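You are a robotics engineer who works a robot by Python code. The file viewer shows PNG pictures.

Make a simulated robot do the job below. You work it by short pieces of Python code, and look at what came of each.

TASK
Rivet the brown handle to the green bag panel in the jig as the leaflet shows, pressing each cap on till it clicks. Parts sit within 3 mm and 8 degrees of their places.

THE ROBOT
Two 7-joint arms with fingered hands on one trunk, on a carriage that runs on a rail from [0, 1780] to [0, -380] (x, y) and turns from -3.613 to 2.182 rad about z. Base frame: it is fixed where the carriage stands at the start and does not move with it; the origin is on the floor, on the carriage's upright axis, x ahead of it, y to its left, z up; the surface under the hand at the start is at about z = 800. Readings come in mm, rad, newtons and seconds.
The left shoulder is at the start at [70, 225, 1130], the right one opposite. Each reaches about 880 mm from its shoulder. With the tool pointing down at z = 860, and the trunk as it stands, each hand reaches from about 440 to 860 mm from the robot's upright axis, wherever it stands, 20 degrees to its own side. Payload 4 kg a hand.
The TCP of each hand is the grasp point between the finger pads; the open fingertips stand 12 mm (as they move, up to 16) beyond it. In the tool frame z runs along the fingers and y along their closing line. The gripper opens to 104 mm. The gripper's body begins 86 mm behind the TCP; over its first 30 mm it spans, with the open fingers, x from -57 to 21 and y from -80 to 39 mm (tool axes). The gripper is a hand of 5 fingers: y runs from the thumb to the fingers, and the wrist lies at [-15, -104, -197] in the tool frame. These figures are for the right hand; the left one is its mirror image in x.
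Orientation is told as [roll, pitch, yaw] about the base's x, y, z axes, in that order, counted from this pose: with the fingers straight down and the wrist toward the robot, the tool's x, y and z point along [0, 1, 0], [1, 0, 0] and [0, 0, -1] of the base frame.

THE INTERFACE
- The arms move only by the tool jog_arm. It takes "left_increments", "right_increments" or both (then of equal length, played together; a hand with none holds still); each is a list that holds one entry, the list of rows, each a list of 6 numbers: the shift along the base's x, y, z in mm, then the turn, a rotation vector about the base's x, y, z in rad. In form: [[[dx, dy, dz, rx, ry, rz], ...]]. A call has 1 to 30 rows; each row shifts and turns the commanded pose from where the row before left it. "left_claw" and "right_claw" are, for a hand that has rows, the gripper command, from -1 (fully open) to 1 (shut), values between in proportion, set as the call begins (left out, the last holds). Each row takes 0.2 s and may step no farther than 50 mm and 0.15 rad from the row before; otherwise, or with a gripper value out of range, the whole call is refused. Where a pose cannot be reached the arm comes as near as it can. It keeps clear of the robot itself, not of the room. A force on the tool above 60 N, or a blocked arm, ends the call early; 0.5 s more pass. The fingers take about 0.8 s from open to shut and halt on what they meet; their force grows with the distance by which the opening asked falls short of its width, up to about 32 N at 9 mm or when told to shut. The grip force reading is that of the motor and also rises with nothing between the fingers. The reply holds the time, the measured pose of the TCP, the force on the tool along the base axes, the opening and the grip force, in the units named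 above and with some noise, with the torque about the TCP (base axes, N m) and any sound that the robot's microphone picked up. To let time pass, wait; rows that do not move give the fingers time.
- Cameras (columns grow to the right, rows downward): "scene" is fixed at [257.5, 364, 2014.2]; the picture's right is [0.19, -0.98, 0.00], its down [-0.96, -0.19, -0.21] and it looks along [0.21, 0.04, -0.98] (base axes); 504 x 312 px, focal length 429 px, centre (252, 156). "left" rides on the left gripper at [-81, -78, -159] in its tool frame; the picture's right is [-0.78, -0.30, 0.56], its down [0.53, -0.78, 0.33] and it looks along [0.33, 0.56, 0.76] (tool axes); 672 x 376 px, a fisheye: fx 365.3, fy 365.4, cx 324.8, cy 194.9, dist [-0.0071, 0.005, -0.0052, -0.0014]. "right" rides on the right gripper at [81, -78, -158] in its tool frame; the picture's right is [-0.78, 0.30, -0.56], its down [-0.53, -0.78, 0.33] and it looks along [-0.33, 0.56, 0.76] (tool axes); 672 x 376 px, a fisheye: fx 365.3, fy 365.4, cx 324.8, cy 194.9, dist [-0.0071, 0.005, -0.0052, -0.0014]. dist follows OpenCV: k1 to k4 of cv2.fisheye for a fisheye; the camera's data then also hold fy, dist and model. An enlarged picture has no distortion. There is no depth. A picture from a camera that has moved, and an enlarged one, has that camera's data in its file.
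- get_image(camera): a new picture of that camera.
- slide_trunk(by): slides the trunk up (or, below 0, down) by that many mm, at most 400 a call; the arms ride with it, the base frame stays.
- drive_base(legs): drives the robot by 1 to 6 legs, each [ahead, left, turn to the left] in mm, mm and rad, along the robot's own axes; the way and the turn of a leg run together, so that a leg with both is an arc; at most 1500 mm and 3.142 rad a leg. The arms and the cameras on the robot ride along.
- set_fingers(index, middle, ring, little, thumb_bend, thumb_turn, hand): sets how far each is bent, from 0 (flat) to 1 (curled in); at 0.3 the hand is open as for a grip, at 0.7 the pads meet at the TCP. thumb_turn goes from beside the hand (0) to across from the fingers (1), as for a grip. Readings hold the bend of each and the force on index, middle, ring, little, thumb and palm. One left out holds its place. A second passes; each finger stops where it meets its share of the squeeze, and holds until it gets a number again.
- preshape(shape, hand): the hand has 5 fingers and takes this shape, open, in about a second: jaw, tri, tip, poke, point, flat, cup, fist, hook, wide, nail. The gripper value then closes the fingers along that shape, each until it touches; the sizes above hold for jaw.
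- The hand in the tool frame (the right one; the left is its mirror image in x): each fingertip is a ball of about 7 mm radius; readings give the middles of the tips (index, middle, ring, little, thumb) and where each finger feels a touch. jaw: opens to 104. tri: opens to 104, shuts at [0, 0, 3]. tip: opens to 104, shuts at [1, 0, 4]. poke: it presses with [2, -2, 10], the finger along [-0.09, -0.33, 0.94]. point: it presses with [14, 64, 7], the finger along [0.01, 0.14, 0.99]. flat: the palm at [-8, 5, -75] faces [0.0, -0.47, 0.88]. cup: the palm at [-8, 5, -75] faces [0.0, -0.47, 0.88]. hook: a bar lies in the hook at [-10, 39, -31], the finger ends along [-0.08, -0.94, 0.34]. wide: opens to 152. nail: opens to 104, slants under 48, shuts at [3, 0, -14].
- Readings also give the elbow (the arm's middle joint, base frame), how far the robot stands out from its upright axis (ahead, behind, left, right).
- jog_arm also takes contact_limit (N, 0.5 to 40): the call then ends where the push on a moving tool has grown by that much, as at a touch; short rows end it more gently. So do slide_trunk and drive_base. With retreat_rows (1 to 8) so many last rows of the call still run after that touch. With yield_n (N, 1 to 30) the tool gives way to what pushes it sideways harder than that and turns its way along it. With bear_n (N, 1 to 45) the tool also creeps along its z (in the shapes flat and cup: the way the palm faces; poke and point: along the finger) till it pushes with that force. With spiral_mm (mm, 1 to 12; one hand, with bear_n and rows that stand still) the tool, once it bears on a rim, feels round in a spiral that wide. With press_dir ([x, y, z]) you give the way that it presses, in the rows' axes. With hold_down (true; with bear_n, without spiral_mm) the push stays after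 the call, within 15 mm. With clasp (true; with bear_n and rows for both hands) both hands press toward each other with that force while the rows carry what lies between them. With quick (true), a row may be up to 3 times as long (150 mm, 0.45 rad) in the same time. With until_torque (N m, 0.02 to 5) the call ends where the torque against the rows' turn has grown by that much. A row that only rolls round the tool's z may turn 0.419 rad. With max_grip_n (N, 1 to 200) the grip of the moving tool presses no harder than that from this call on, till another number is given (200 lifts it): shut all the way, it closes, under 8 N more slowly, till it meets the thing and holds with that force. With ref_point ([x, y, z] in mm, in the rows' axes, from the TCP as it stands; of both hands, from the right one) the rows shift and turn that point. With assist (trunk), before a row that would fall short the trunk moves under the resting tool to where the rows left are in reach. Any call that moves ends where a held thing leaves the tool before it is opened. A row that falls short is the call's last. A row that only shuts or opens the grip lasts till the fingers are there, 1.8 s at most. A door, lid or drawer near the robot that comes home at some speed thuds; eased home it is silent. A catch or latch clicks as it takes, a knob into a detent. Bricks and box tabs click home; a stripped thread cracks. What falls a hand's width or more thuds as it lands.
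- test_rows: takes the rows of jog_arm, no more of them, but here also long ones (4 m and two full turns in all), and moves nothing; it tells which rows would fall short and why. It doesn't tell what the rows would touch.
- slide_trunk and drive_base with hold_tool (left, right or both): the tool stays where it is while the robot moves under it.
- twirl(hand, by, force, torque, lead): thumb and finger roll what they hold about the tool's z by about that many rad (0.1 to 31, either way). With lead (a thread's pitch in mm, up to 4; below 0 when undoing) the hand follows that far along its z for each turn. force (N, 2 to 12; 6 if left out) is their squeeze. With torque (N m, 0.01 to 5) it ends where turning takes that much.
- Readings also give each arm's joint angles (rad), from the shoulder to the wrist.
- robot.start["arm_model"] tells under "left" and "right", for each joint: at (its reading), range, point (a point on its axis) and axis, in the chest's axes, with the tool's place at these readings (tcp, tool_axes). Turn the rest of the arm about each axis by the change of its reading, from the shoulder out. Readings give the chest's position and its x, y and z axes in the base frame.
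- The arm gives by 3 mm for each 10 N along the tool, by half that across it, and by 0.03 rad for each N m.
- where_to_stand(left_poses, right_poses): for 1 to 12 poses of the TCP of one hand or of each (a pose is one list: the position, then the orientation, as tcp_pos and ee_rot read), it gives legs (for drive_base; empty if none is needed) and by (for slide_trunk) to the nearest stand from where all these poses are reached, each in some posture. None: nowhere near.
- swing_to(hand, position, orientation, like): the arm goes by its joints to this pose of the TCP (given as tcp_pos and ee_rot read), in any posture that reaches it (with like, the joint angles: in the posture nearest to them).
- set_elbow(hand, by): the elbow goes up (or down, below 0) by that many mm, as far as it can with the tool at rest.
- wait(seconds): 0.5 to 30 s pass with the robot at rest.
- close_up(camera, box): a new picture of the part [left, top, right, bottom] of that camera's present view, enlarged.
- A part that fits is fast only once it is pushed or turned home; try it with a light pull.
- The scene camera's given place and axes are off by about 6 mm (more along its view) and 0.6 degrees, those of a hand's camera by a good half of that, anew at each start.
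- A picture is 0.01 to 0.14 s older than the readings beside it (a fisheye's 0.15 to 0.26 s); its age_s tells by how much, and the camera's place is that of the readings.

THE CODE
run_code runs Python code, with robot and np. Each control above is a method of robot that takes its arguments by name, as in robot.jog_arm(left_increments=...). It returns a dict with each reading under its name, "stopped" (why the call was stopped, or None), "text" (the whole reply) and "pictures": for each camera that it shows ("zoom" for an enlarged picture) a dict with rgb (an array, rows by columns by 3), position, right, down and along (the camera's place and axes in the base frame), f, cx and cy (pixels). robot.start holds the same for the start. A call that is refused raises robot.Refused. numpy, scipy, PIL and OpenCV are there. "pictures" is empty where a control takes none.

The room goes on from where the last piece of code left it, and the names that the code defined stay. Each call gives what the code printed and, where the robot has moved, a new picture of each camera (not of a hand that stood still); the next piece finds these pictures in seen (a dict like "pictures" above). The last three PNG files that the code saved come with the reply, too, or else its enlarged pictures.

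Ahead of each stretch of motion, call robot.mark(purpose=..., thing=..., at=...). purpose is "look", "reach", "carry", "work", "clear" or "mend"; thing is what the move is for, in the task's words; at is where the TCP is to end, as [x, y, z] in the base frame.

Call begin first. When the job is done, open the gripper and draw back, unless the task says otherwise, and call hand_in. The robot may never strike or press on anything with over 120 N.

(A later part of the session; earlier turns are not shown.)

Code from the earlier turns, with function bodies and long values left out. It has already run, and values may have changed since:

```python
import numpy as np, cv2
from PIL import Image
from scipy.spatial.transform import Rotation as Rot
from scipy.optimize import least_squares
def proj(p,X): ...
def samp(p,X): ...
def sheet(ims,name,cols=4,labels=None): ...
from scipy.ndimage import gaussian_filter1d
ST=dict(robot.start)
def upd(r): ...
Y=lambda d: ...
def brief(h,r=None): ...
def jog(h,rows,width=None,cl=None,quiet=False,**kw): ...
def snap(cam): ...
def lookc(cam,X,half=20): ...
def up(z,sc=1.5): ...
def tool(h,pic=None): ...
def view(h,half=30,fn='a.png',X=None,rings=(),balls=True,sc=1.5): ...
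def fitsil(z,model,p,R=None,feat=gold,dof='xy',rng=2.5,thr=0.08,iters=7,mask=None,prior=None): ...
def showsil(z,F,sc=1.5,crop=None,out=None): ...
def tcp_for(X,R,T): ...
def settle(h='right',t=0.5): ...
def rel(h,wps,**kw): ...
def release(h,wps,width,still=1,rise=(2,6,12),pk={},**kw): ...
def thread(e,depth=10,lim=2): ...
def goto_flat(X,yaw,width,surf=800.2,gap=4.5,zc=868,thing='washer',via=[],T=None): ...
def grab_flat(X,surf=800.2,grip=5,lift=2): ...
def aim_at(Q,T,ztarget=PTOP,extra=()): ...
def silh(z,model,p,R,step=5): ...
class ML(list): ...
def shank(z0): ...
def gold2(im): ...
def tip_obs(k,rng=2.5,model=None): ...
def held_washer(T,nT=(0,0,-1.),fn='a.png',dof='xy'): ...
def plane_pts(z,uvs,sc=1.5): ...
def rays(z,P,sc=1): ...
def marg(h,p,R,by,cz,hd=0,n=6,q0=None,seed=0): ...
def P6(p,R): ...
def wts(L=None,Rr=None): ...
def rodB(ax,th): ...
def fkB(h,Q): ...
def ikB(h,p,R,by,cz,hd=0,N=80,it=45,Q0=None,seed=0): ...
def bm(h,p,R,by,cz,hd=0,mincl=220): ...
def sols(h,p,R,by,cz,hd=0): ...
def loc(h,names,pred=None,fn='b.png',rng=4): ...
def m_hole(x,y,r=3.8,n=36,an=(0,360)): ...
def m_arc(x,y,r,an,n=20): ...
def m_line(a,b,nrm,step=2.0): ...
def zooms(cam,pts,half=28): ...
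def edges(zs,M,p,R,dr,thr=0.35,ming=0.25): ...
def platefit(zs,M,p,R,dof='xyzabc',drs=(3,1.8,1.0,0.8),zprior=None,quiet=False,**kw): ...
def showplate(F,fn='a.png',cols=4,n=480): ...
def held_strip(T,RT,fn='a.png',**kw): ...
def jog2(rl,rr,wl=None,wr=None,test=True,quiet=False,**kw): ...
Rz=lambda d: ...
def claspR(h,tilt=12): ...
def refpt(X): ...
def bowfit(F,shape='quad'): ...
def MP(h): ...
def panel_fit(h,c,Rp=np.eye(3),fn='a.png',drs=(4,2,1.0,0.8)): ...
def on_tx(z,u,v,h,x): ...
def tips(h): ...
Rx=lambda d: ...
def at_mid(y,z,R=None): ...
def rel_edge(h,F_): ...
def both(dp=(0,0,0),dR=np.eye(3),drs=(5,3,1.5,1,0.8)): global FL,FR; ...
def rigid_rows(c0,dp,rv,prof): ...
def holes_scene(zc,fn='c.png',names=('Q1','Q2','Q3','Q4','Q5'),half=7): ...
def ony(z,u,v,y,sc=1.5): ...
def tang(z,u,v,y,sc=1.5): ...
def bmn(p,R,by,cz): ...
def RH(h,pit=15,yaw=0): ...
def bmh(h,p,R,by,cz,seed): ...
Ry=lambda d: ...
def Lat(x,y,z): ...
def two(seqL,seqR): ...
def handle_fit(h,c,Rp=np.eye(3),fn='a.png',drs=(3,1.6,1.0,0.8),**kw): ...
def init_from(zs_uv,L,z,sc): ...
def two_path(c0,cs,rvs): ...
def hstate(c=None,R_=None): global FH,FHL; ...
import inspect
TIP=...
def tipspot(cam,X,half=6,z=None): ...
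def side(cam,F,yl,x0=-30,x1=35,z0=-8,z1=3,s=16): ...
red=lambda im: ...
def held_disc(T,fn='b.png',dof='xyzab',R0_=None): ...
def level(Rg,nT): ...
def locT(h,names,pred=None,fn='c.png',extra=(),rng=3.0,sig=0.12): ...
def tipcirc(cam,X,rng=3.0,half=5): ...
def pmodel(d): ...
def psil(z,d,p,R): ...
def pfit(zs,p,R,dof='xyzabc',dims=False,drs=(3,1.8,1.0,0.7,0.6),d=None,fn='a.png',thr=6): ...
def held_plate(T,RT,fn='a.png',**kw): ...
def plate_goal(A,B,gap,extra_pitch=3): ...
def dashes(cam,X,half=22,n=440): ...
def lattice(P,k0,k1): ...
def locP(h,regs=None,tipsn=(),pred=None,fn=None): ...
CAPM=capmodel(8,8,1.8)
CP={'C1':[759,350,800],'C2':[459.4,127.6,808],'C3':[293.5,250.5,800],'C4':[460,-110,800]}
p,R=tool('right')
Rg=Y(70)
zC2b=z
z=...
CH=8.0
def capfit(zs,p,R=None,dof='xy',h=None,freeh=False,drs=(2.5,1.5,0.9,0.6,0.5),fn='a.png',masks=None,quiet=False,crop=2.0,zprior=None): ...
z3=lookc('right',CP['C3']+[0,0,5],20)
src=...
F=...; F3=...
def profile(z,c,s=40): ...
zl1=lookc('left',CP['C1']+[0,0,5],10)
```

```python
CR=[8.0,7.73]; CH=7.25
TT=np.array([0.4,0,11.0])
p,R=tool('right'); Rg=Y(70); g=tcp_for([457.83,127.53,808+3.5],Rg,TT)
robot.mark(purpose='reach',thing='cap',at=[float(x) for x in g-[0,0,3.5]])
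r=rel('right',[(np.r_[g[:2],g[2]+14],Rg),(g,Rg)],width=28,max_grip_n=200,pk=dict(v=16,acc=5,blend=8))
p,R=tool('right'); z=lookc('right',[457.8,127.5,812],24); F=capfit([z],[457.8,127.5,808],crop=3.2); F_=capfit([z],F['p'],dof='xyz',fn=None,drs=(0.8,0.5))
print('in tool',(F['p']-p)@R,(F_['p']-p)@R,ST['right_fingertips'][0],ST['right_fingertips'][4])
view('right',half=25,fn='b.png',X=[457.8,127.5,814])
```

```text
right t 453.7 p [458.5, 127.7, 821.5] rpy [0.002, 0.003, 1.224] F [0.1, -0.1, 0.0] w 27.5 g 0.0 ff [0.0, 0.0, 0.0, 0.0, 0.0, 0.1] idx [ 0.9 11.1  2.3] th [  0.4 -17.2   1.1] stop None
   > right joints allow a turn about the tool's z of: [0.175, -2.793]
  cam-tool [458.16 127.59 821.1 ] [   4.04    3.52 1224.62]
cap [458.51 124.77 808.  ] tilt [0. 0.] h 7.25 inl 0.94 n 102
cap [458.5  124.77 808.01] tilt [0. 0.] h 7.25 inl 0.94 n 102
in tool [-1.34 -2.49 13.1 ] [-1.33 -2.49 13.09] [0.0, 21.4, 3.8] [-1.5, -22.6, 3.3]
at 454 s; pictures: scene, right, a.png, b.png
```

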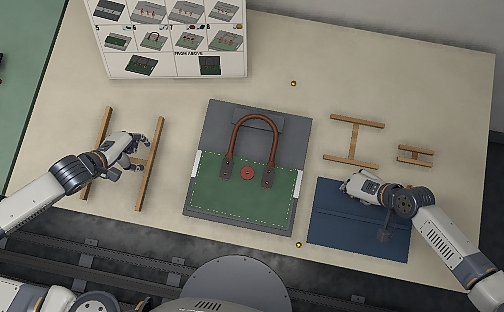

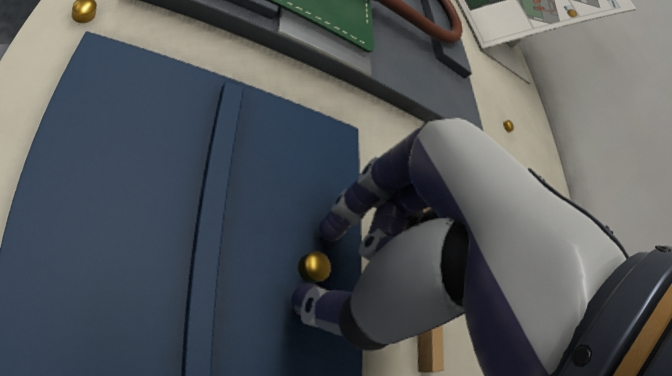

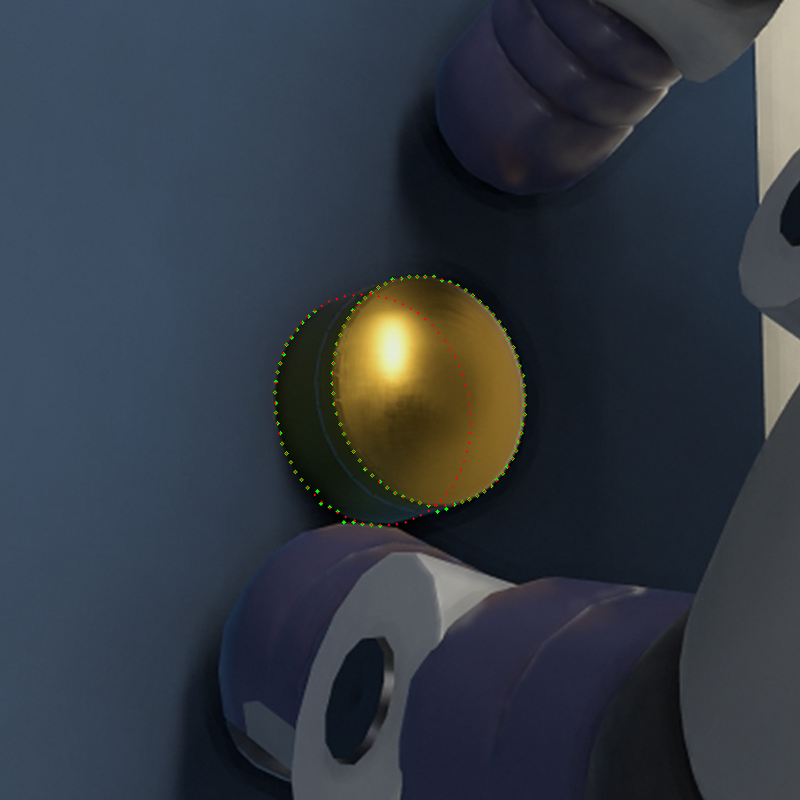

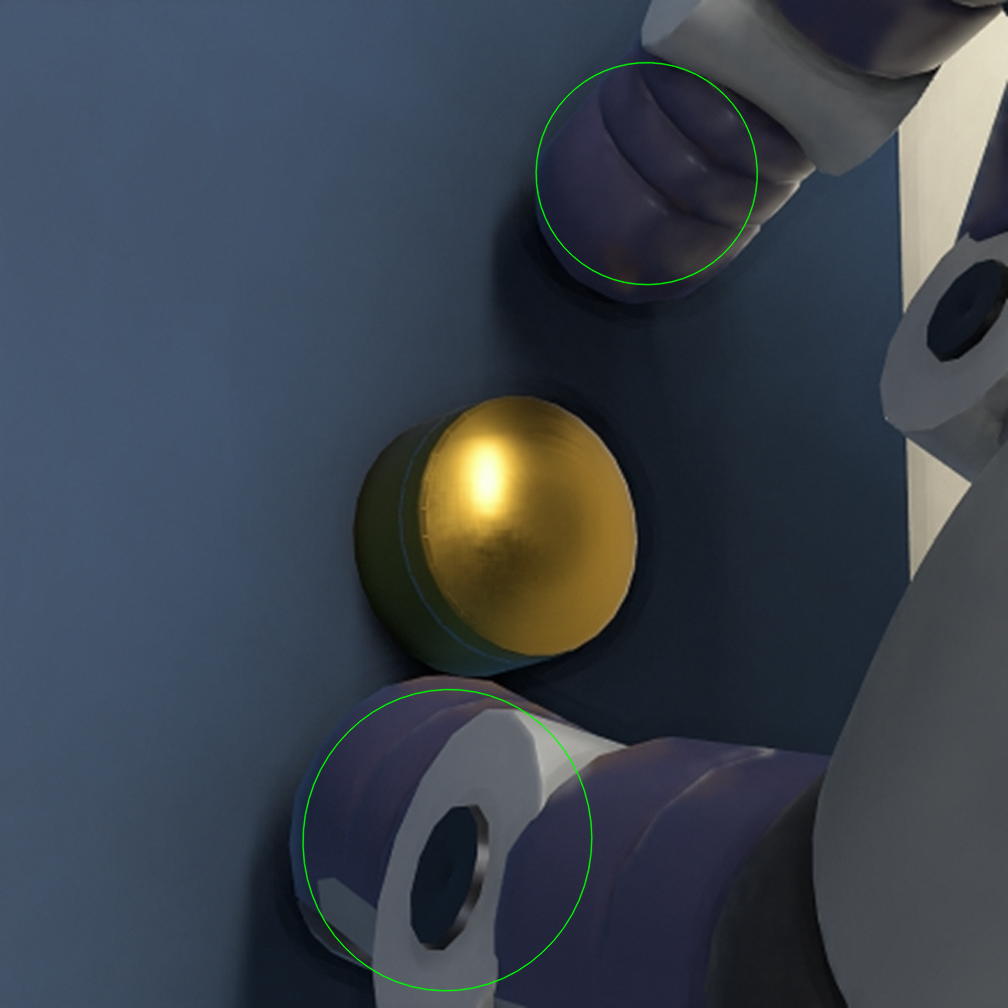

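```python
TT=np.array([0.1,-0.4,11.0])
def grab_cap(c,surf,grip=4.5,lift=(4,8)):
    p,R=tool('right'); d=tcp_for([c[0],c[1],surf],R,TT)-p; H=-d[2]
    rows=[[d[0],d[1],-min(1.2,H/3),0,0,0]]; H-=min(1.2,H/3); n=int(np.ceil((H+2.5)/1.4)); rows+=[[0,0,-(H+2.5)/n,0,0,0]]*n
    jog('right',rows,contact_limit=2.0)
    jog('right',[[0]*6]*4,cl=1,max_grip_n=grip,bear_n=2)
    ff=ST['right_finger forces']; assert ff[0]>1.5 and ff[4]>1.5 and ST['right_width']>8
    robot.mark(purpose='carry',thing='cap',at=[float(x) for x in NEXT])
    jog('right',[[0,0,d_,0,0,0] for d_ in lift],quiet=True); settle(); brief('right')
def held_cap(T,RT=None,fn='a.png',h='right',dof='xyzab',**kw):
    p,R=tool(h); RT=np.diag([1,-1,-1.]) if RT is None else RT; z=lookc(h,p+R@T+[0,0,4],24)
    F=capfit([z],p+R@T,R@RT,dof=dof,fn=fn,crop=2.6,**kw); T2=(F['p']-p)@R; F['z']=z; print('cap in tool',T2,'axis',np.degrees((R.T@F['R'])[:2,2])); return T2,R.T@F['R'],F
NEXT=TIP['Q4']+[0,0,6]
grab_cap(F['p'],808)
CT,CRT,F=held_cap(TT)
```

```text
right t 455.5 p [461.0, 124.2, 821.2] rpy [0.002, 0.003, 1.224] F [1.2, -0.2, 0.5] w 27.7 g 0.0 ff [0.1, 0.0, 0.0, 0.0, 0.0, 0.0] idx [ 0.  21.4  3.8] th [  0.2 -22.5   2.4] stop stopped in row 4 (right hand): the force on the tool changed by as much as was asked; the commanded pose now lies on the row's line, as far along as the tool got
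   > right joints allow a turn about the tool's z of: [0.175, -2.793]
   > stopped in row 4 (right hand): the force on the tool changed by as much as was asked; the commanded pose now lies on the row's line, as far along as the tool got
right t 457.7 p [461.0, 124.3, 821.3] rpy [0.003, 0.003, 1.224] F [-0.3, -0.3, 2.4] w 9.3 g 5.1 ff [5.3, 0.0, 0.0, 0.0, 4.9, 0.0] idx [ 0.8 12.   3.5] th [ -0.5 -13.8   3.1] stop None
   > left_mean force: [-0.25, 0.05, -0.09]
   > right_mean force: [0.16, -0.06, 2.43]
   > right_touch: [[2.0, 6.4, 5.8], -, -, -, [0.9, -8.5, 5.2]]
   > right joints allow a turn about the tool's z of: [0.175, -2.793]
right t 459.5 p [460.4, 124.8, 832.2] rpy [0.003, 0.004, 1.224] F [0.2, 1.1, 0.0] w 0.1 g 4.7 ff [0.0, 0.0, 0.1, 0.1, 0.1, 0.1] idx [1.6 3.3 4.3] th [-0.5 -7.1  2.8] stop None
cap [449.28 120.19 836.62] tilt [2.51 9.74] h 7.25 inl 0.42 n 77
cap in tool [ 8.13 -7.32 -4.77] axis [1.16 9.8 ]
at 460 s; pictures: scene, right, a.png
```

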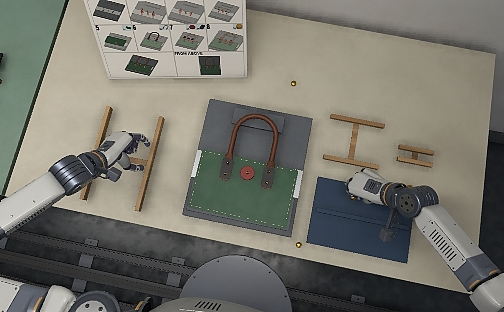

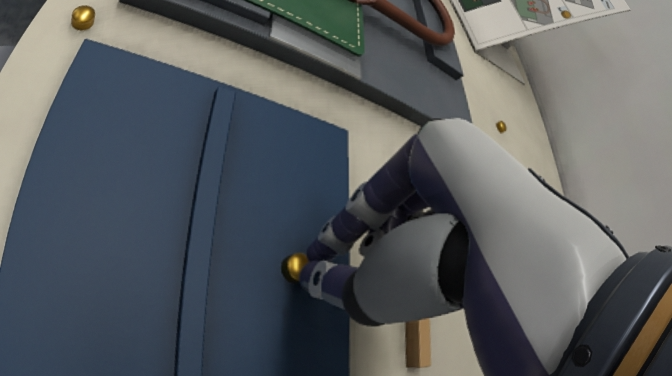

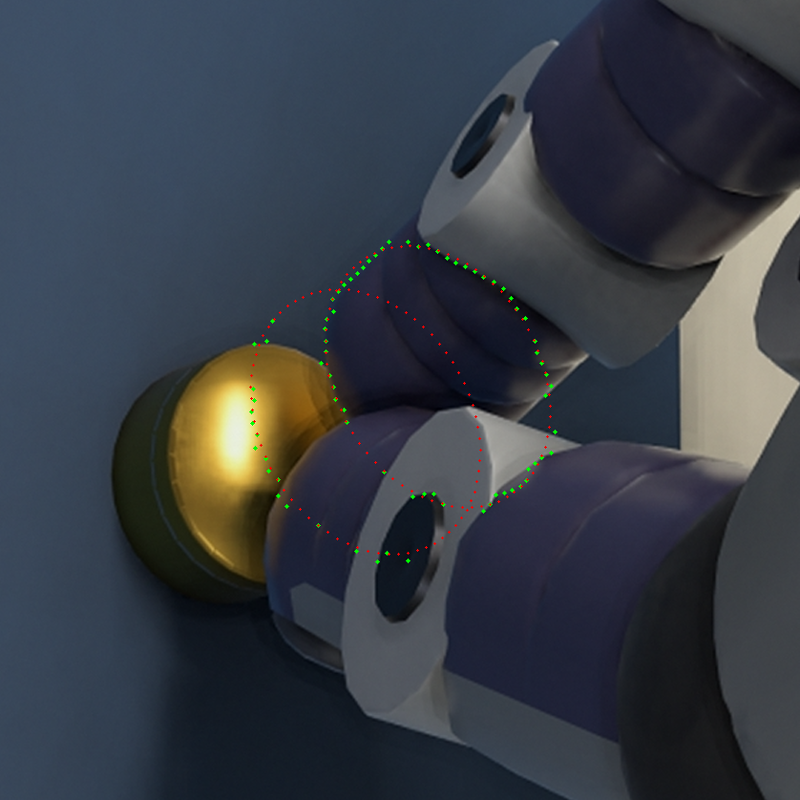

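```python
p,R=tool('right'); z=lookc('right',[458.5,124.8,812],24)
F=capfit([z],[458.5,124.8,808],masks=lambda z,X:((X-[458.5,124.8,0])@(R[:,0]+0.3*R[:,1]))>0,fn='b.png'); c=F['p']
NT=np.array([1.4,-0.9,-7.0])
robot.mark(purpose='mend',thing='cap',at=[float(c[0]),float(c[1]),801.])
r=upd(robot.preshape(shape='nail',hand='right')); snap('right')
p,R=tool('right'); g=tcp_for([c[0],c[1],812],Y(70),NT); d=g-p; print(d)
rows=[[d[0]*a,d[1]*a,d[2]*b,0,0,0] for a,b in((.3,.04),(.4,.1),(.3,.14),(0,.15),(0,.15),(0,.16),(0,.16),(0,.1))]
r=jog('right',rows,width=24,max_grip_n=200); settle(); brief('right')
p,R=tool('right'); z=lookc('right',c+[0,0,4],24); F=capfit([z],c,crop=3.2); print('in tool',(F['p']-p)@R)
```

```text
cap [459.28 124.15 808.  ] tilt [0. 0.] h 7.25 inl 0.52 n 50
[  1.51   0.1  -26.9 ]
right t 462.7 p [462.8, 124.0, 804.6] rpy [0.003, 0.004, 1.224] F [-0.1, 0.2, 0.3] w 23.7 g 0.1 ff [0.0, 0.0, 0.0, 0.1, 0.1, 0.0] idx [  2.7  17.5 -14.2] th [  2.3 -18.9 -15.5] stop None
   > right joints allow a turn about the tool's z of: [0.175, -2.793]
right t 463.2 p [462.7, 124.2, 804.7] rpy [0.004, 0.004, 1.225] F [-0.5, -0.4, 0.3] w 24.0 g 0.1 ff [0.1, 0.1, 0.0, 0.0, 0.0, 0.0] idx [  3.9  18.7 -14.1] th [  2.6 -20.6 -15. ] stop None
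cap [458.6  124.52 808.  ] tilt [0. 0.] h 7.25 inl 0.43 n 72
in tool [ 0.59 -0.1  -3.08]
at 463 s; pictures: scene, right, b.png, a.png
```

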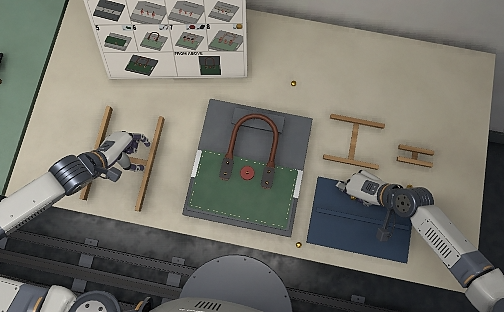

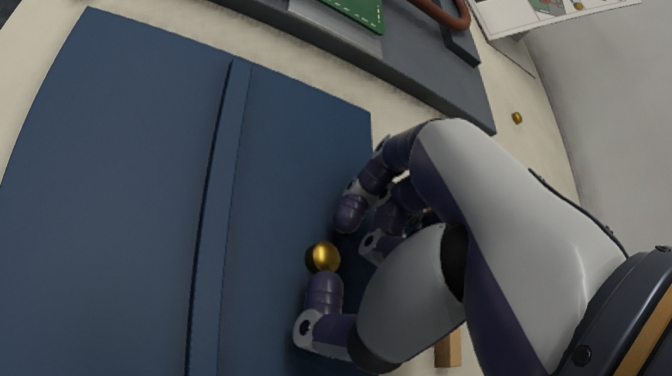

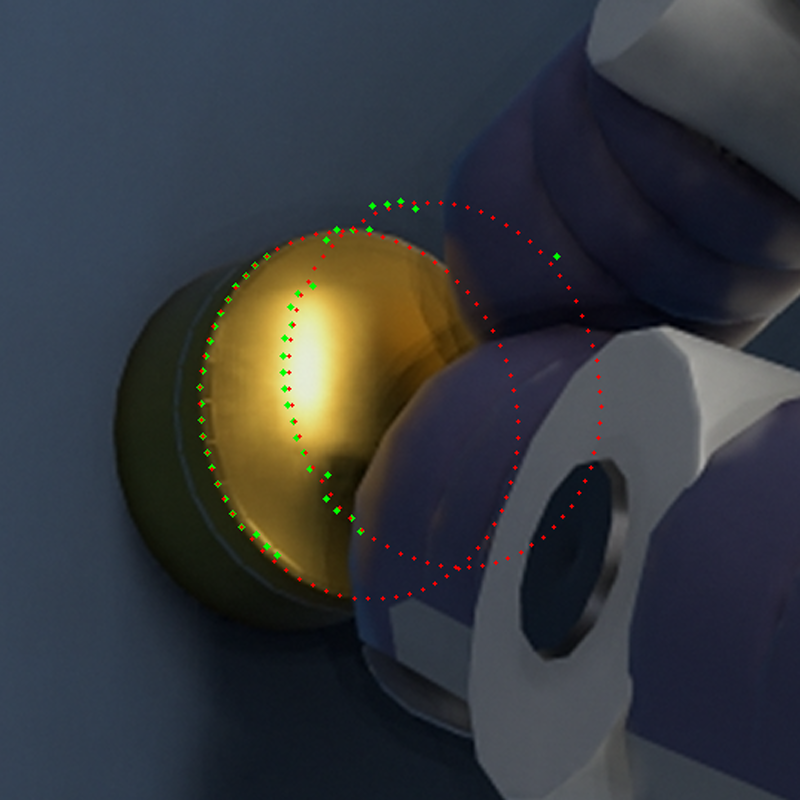

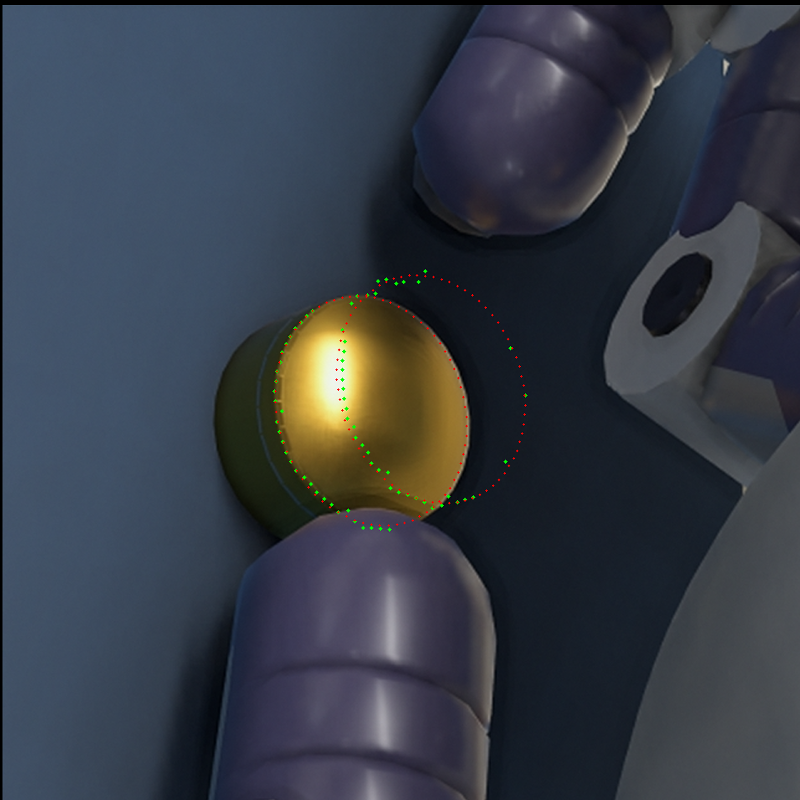

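```python
def capcoarse(z,p,R=None,rng=7,step=0.35):
    R=np.eye(3) if R is None else R; p=np.array(p,float)
    th=np.linspace(0,2*np.pi,60,endpoint=False); N=np.c_[np.cos(th),np.sin(th),0*th]@R.T
    v=z['position']-p; v/=np.linalg.norm(v); ax=v@R[:,2]; vp=v-ax*R[:,2]; near=N@vp/np.linalg.norm(vp)>0.25
    top=R[:,2]*CH+CR[1]*N; bot=CR[0]*N
    M=np.r_[top,bot[near]] if ax>0 else np.r_[bot,top[near]]; Nn=np.r_[N,N[near]]
    t=np.arange(-rng,rng+.01,step); a,b=np.meshgrid(t,t); O=p+a.reshape(-1,1)*R[:,0]+b.reshape(-1,1)*R[:,1]
    A=np.sqrt(samp(z,O[:,None]+(M+0.4*Nn)[None]).astype(float)); B=np.sqrt(samp(z,O[:,None]+(M-0.4*Nn)[None]).astype(float))
    s=np.minimum(np.linalg.norm(A-B,axis=2),2.5).mean(1); return O[s.argmax()]
def see_cap(X,h='right',R=None,rng=7,**kw):
    z=lookc(h,np.array(X)+[0,0,4],24); c=capcoarse(z,X,R,rng); kw.setdefault('drs',(0.9,0.6,0.5)); kw.setdefault('crop',3.0); F=capfit([z],c,R,**kw); F['z']=z; return F
F=see_cap([458.6,124.5,808]); p,R=tool('right'); print('in tool',(F['p']-p)@R); F_=capfit([F['z']],F['p'],dof='xyz',drs=(0.6,0.5),fn=None)
view('right',half=22,fn='b.png',X=F['p']+[0,0,7])
```

```text
cap [453.91 122.29 808.  ] tilt [0. 0.] h 7.25 inl 0.79 n 100
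in tool [ 4.24 -3.8  -3.05]
cap [453.76 122.21 808.23] tilt [0. 0.] h 7.25 inl 0.78 n 100
at 463 s; pictures: a.png, b.png
```

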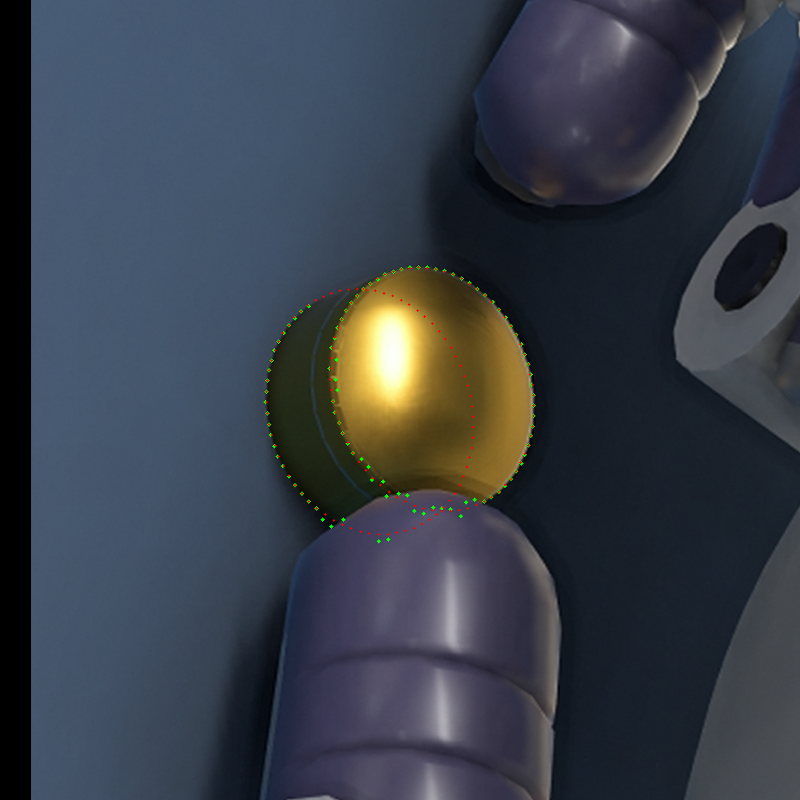

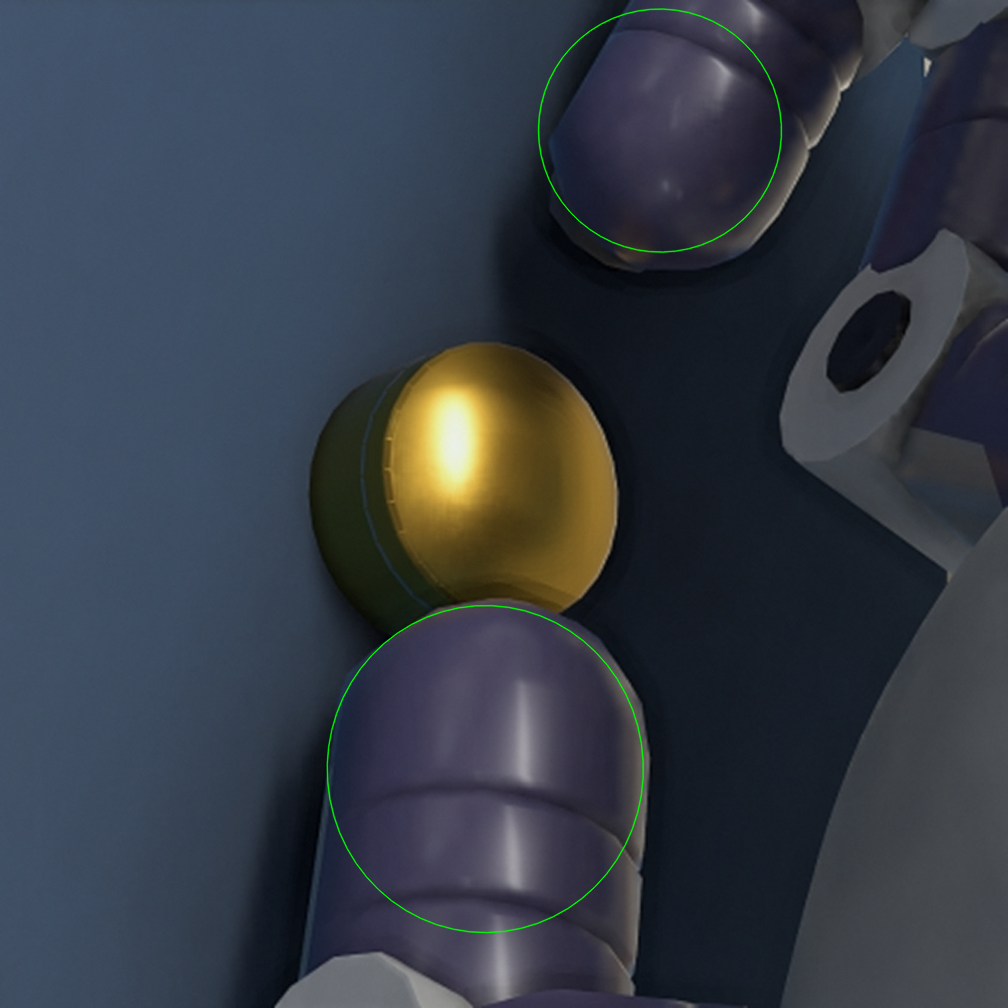

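```python
NT=np.array([2.7,-1.0,-7.0])
def grab_cap(c,surf,grip=5,lift=(4,7),T=None):
    T=NT if T is None else T
    p,R=tool('right'); d=tcp_for([c[0],c[1],surf],R,T)-p; H=-d[2]; print('to go',d)
    n=max(2,int(np.ceil((H-0.3)/3))); rows=[[d[0]/2*(i<2),d[1]/2*(i<2),-(H-0.3)/n,0,0,0] for i in range(n)]
    jog('right',rows,quiet=True)
    jog('right',[[0]*6]*3,bear_n=3); 
    jog('right',[[0]*6]*4,cl=1,max_grip_n=grip,bear_n=3)
    ff=ST['right_finger forces']; assert ff[0]>1.5 and ff[4]>1.5 and ST['right_width']>8
    robot.mark(purpose='carry',thing='cap',at=[float(x) for x in NEXT])
    jog('right',[[0,0,d_,0,0,0] for d_ in lift],quiet=True); settle(); brief('right')
NEXT=TIP['Q4']+[0,0,-12]
robot.mark(purpose='reach',thing='cap',at=[455.,123.,801.])
grab_cap(F['p'],808.1)
p,R=tool('right'); view('right',half=22,fn='b.png',X=p+R@NT+[0,0,5])
F=see_cap(p+R@NT,rng=3,dof='xyzab'); CT=(F['p']-p)@R; CRT=R.T@F['R']; print(CT)
```

```text
to go [-2.42 -2.12 -3.84]
right t 464.9 p [459.5, 122.8, 801.8] rpy [0.004, 0.002, 1.223] F [0.5, 1.0, 3.5] w 24.1 g 0.0 ff [4.0, 0.1, 0.1, 0.0, 0.1, 0.1] idx [  1.9  18.9 -13.7] th [  2.6 -20.6 -15. ] stop None
   > left_mean force: [0.0, 0.15, -0.05]
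   > right_mean force: [-0.27, 0.03, 1.87]
   > right_touch: [[6.5, 14.4, -7.0], -, -, -, -]
   > right joints allow a turn about the tool's z of: [0.175, -2.793]
right t 466.7 p [459.8, 123.1, 801.9] rpy [0.004, 0.002, 1.223] F [0.0, 1.1, 3.3] w 11.9 g 5.2 ff [6.7, 0.0, 0.0, 0.0, 4.8, 0.0] idx [  3.4  11.9 -13.3] th [  3.1 -14.4 -15.8] stop None
   > left_mean force: [0.25, -0.1, -0.11]
   > right_mean force: [0.36, 0.06, 2.86]
   > right_touch: [[5.4, 10.1, -11.7], -, -, -, [4.0, -7.7, -15.7]]
   > right joints allow a turn about the tool's z of: [0.175, -2.793]
right t 468.2 p [460.9, 122.8, 808.3] rpy [0.003, 0.004, 1.225] F [0.3, -0.1, -0.7] w 11.5 g 3.4 ff [3.1, 0.0, 0.0, 0.0, 2.9, 0.0] idx [  3.2  13.2 -13.9] th [  3.1 -14.4 -15.8] stop None
cap [453.98 123.23 816.28] tilt [0.76 2.99] h 7.25 inl 0.79 n 80
[ 4.66 -1.4  -7.18]
at 468 s; pictures: scene, right, b.png, a.png
```

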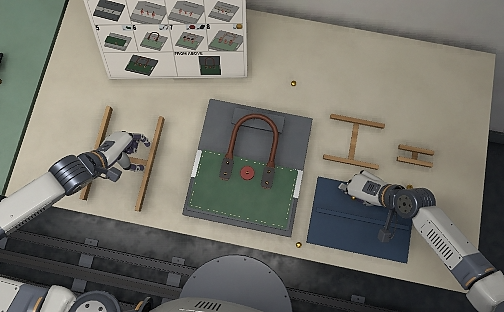

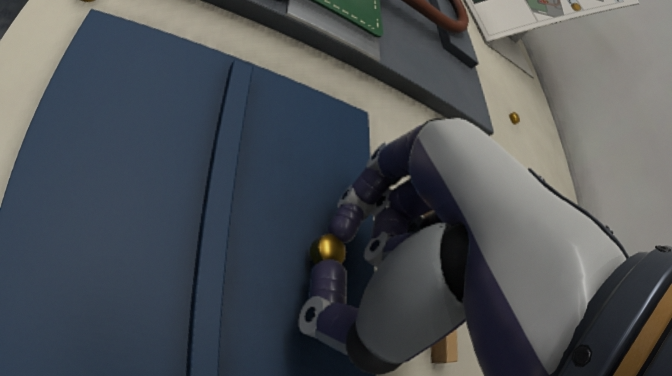

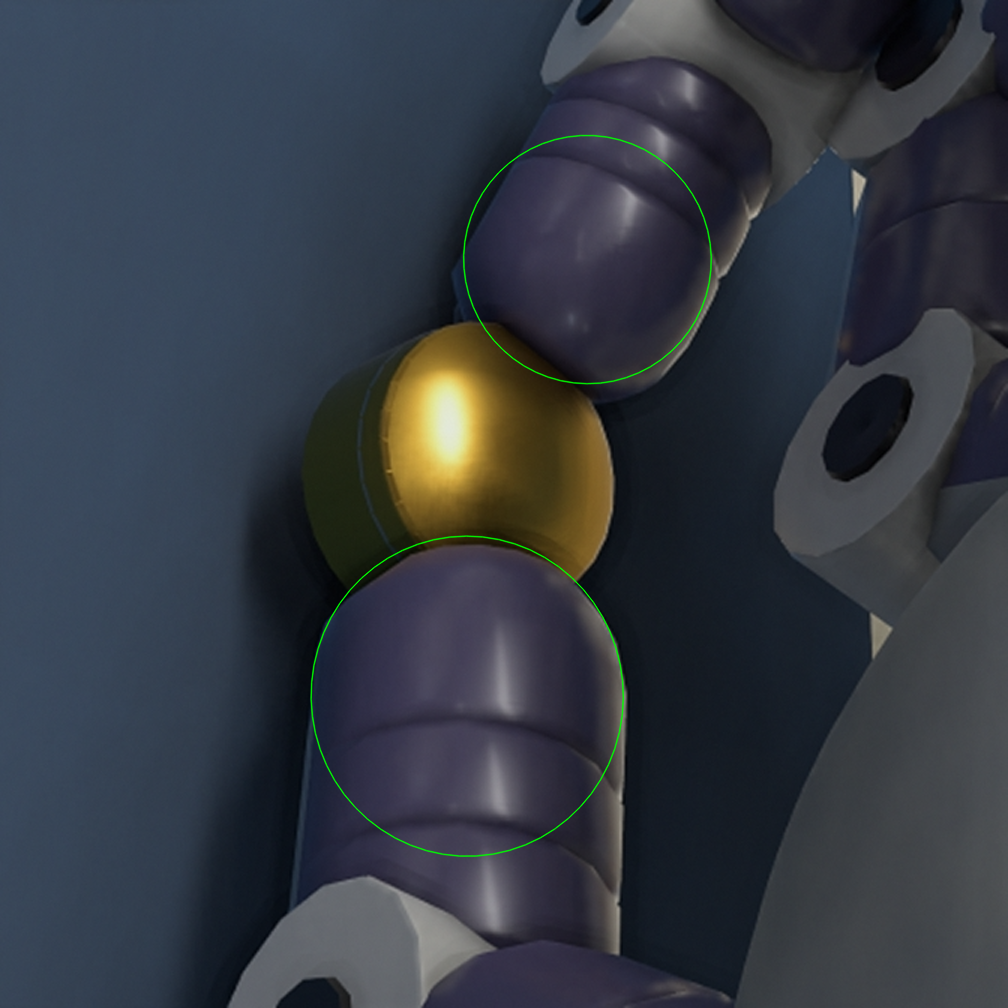

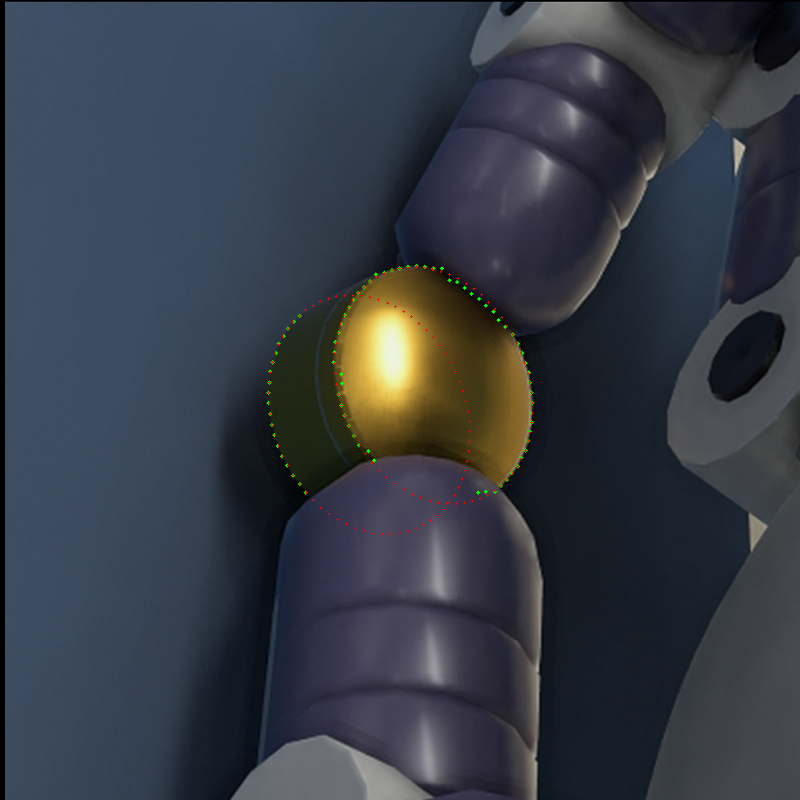

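```python
r=upd(robot.wait(seconds=0.5)); snap('right'); brief('right',r)
p,R=tool('right'); F=see_cap(p+R@CT,R=R@CRT,rng=2,dof='xyzab',fn=None); CT2=(F['p']-p)@R; print(CT2)
assert np.linalg.norm((CT2-CT)*[1,1,0.5])<0.7
CT=(CT+CT2)/2
def carry_cap(Q,yaw,via,gap=5.0,pk=None):
    p,R=tool('right'); Rg=level(Y(yaw),CRT[:,2]); g=tcp_for(TIP[Q]+[0,0,gap],Rg,CT); n=len(via); W=[]
    rv=Rot.from_matrix(Rg@R.T).as_rotvec()
    for i,(v,f) in enumerate(via): W.append((v,Rot.from_rotvec(rv*f).as_matrix()@R))
    robot.mark(purpose='carry',thing='cap',at=[float(x) for x in g-[0,0,gap+5]])
    r=rel('right',W+[(g,Rg)],pk=pk or dict(v=34,acc=6,blend=22)); snap('left'); return r
def aim_cap(Q,stereo=True):
    global CT,CRT
    p,R=locP('right'); F=see_cap(p+R@CT,R=R@CRT,rng=2.5,dof='xyzab'); CT=(F['p']-p)@R; CRT=R.T@F['R']; print('in tool',CT,'to go',TIP[Q]-F['p'])
    if stereo:
        locP('left'); view('left',half=25,fn='c.png',X=TIP[Q]+[0,0,5],balls=False,rings=[(F['p'],8),(F['p']+F['R'][:,2]*CH,7.73)])
    return F
r=carry_cap('Q4',75,[([459,126,818],0),([466,215,822],0.5),([476,300,846],1)])
F=aim_cap('Q4')
```

```text
right t 468.7 p [460.8, 122.8, 808.3] rpy [0.004, 0.004, 1.225] F [0.0, 0.3, -0.5] w 11.5 g 2.8 ff [3.1, 0.0, 0.0, 0.0, 2.9, 0.0] idx [  3.2  13.2 -13.9] th [  3.1 -14.4 -15.8] stop None
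   > left_mean force: [0.04, 0.01, 0.23]
   > right_mean force: [-0.03, -0.17, -0.11]
   > right_touch: [[3.6, 6.6, -13.8], -, -, -, [4.2, -7.6, -13.9]]
cap [454.08 123.38 815.92] tilt [0.74 2.98] h 7.25 inl 0.78 n 80
[ 4.59 -1.23 -6.92]
right t 471.6 p [481.2, 368.7, 839.0] rpy [0.009, -0.051, 1.309] F [-0.2, -0.2, 0.0] w 11.7 g 3.4 ff [2.2, 0.0, 0.0, 0.0, 2.2, 0.0] idx [  3.5  12.6 -13.4] th [  1.1 -15.5 -15.1] stop None
   > right_touch: [[4.1, 6.4, -13.5], -, -, -, [3.8, -8.0, -13.5]]
   > right joints allow a turn about the tool's z of: [0.0, 0.0]
  cam-tool [479.42 370.3  838.92] [   9.08  -50.47 1309.65]
[470, 564] 5 [1.18 0.38] | [420, 565] 3 [1.26 0.81] | [496, 530] 5 [ 1.52 -0.14] | [494, 430] 5 [1.28 0.11] | [492, 330] 1 [1.04 0.41] | [365, 298] 5 [0.81 0.6 ] | [337, 500] 5 [0.93 1.41] | [336, 430] 5 [0.86 1.06] | [335, 360] 4 [0.79 0.82] | 
loc right [478.42 370.04 838.8 ] [ 0.32 -2.98 75.16] res max 0.39 med 0.17 n 38
cap [474.   369.32 845.18] tilt [-0.78 -0.64] h 7.25 inl 0.60 n 85
in tool [ 4.12 -1.49 -6.45] to go [ 0.58  0.4  -4.78]
[470, 564] 4 [ 0.48 -1.97] | [420, 565] 5 [ 0.53 -2.12] | [365, 566] 5 [ 0.36 -2.31] | [496, 530] 4 [ 0.85 -2.07] | [494, 430] 5 [ 0.65 -2.07] | [470, 296] 2 [ 0.08 -2.6 ] | [337, 500] 4 [ 0.09 -2.72] | 
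loc left [437.89 707.42 902.33] [-25.    -0.18   0.2 ] res max 0.42 med 0.16 n 29
at 472 s; pictures: scene, right, a.png, c.png
```

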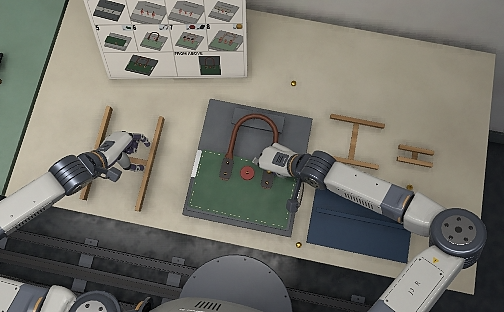

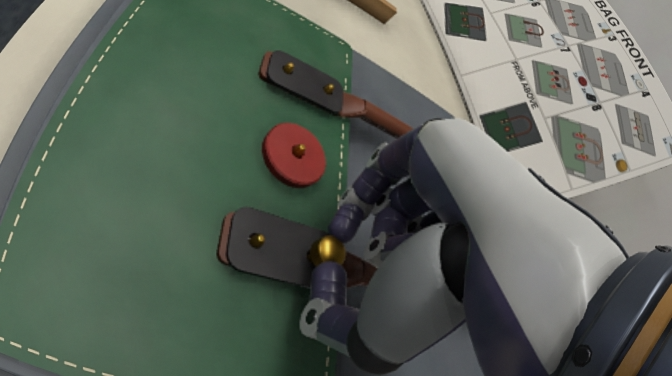

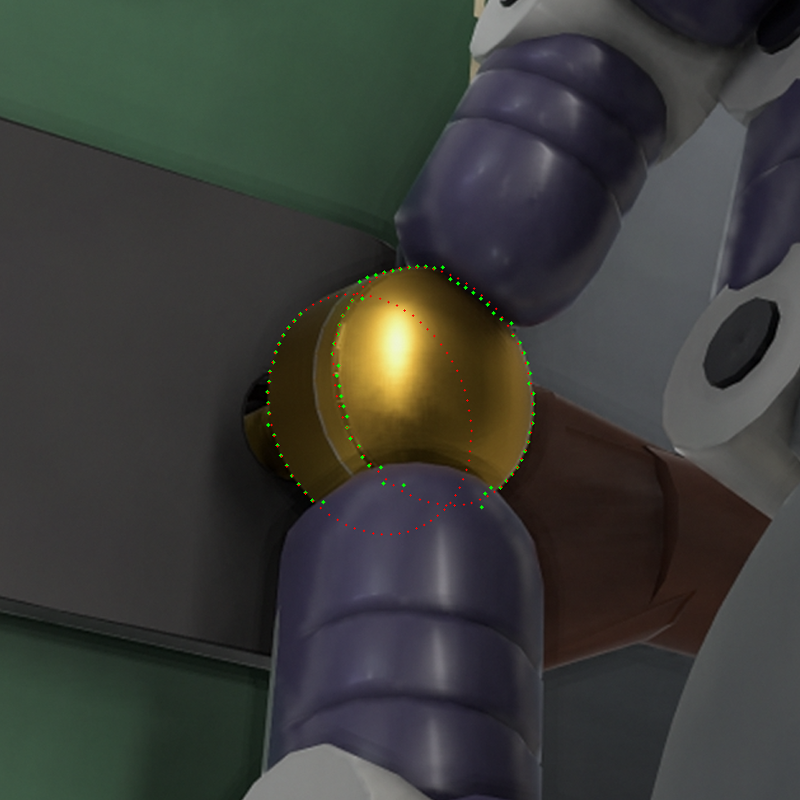

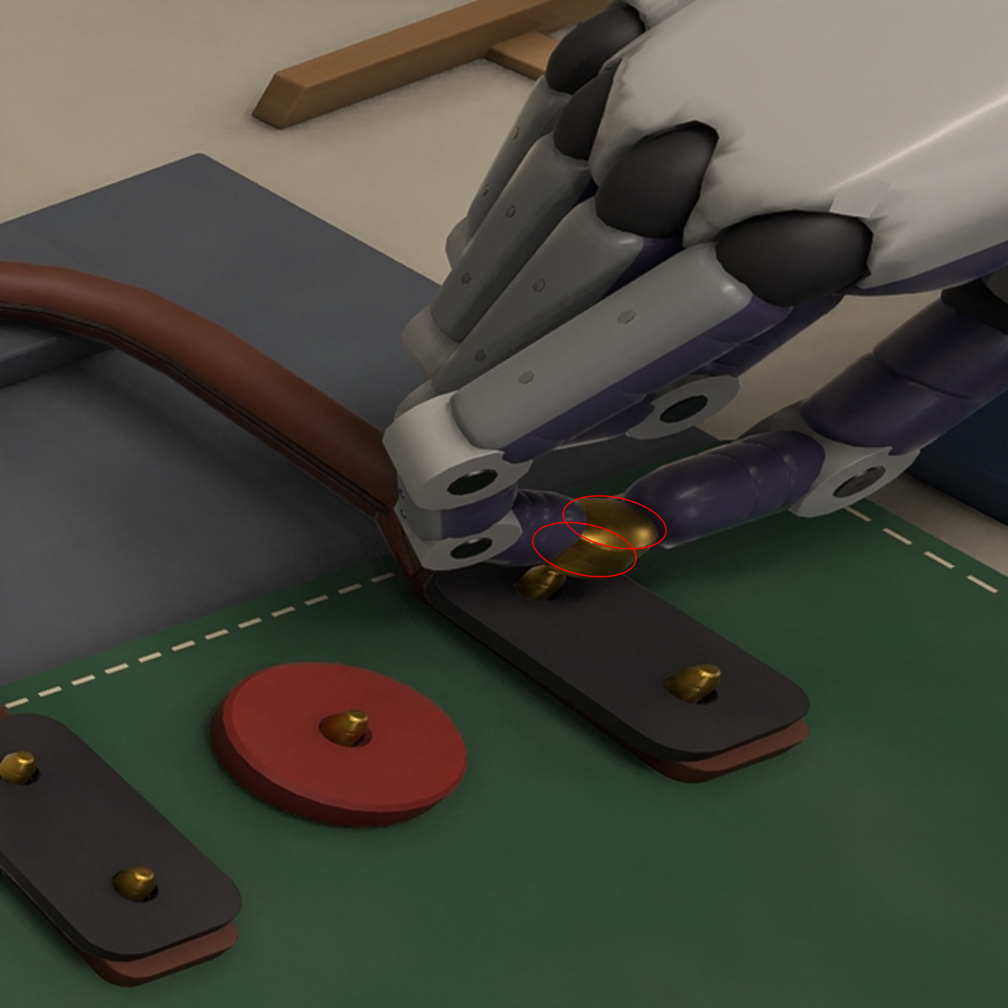

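```python
def set_cap(Q,F,zend=835.0,lim=2.5,h='right'):
    e=TIP[Q]-F['p']; H=F['p'][2]-zend; rv=np.cross(F['R'][:,2],[0,0,1.]); p,R=tool(h)
    rows=[[e[0]/2,e[1]/2,-0.8]+list(rv/2)]*2; H-=1.6; n=int(np.ceil(H/1.5)); rows+=[[0,0,-H/n,0,0,0]]*n
    r=jog(h,rows,contact_limit=lim,ref_point=[float(x) for x in F['p']-p]); settle(h); snap('left' if h=='right' else 'right'); return r
r=set_cap('Q4',F); brief('right'); print(ST['right_mean force'])
F=aim_cap('Q4')
```

```text
right t 474.0 p [480.0, 369.8, 829.3] rpy [0.015, -0.036, 1.309] F [-0.2, -0.2, 1.7] w 11.6 g 3.0 ff [2.6, 0.0, 0.0, 0.0, 2.7, 0.0] idx [  3.5  12.6 -13.4] th [  2.3 -13.9 -15.7] stop None
   > right_touch: [[4.0, 7.1, -12.3], -, -, -, [4.0, -8.3, -13.9]]
   > right joints allow a turn about the tool's z of: [0.0, 0.0]
right t 474.5 p [479.8, 369.8, 829.2] rpy [0.015, -0.036, 1.309] F [0.9, 0.9, 1.7] w 11.7 g 2.8 ff [2.7, 0.0, 0.0, 0.0, 2.8, 0.1] idx [  3.5  12.6 -13.4] th [  2.3 -13.9 -15.7] stop None
[0.36, -0.23, 1.66]
[470, 564] 5 [ 1.45 -0.76] | [496, 530] 4 [ 1.62 -1.34] | [494, 430] 4 [ 1.4  -0.97] | [492, 330] 1 [ 1.09 -0.4 ] | [365, 298] 5 [ 1.1  -0.09] | [336, 430] 5 [1.18 0.39] | [335, 360] 5 [1.08 0.15] | 
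loc right [479.07 370.82 829.82] [ 0.73 -2.11 75.13] res max 0.31 med 0.16 n 29
cap [474.33 369.78 837.86] tilt [-0.09  1.78] h 7.25 inl 0.71 n 84
in tool [ 4.41 -1.93 -8.06] to go [ 0.26 -0.05  2.54]
[470, 564] 4 [ 0.43 -2.02] | [420, 565] 5 [ 0.45 -2.18] | [365, 566] 5 [ 0.23 -2.35] | [496, 530] 4 [ 0.8  -2.12] | [494, 430] 5 [ 0.56 -2.1 ] | [470, 296] 2 [ 0.02 -2.71] | [337, 500] 4 [-0.01 -2.75] | 
loc left [437.84 707.42 902.25] [-25.01  -0.19   0.2 ] res max 0.39 med 0.14 n 29
at 475 s; pictures: scene, right, a.png, c.png
```

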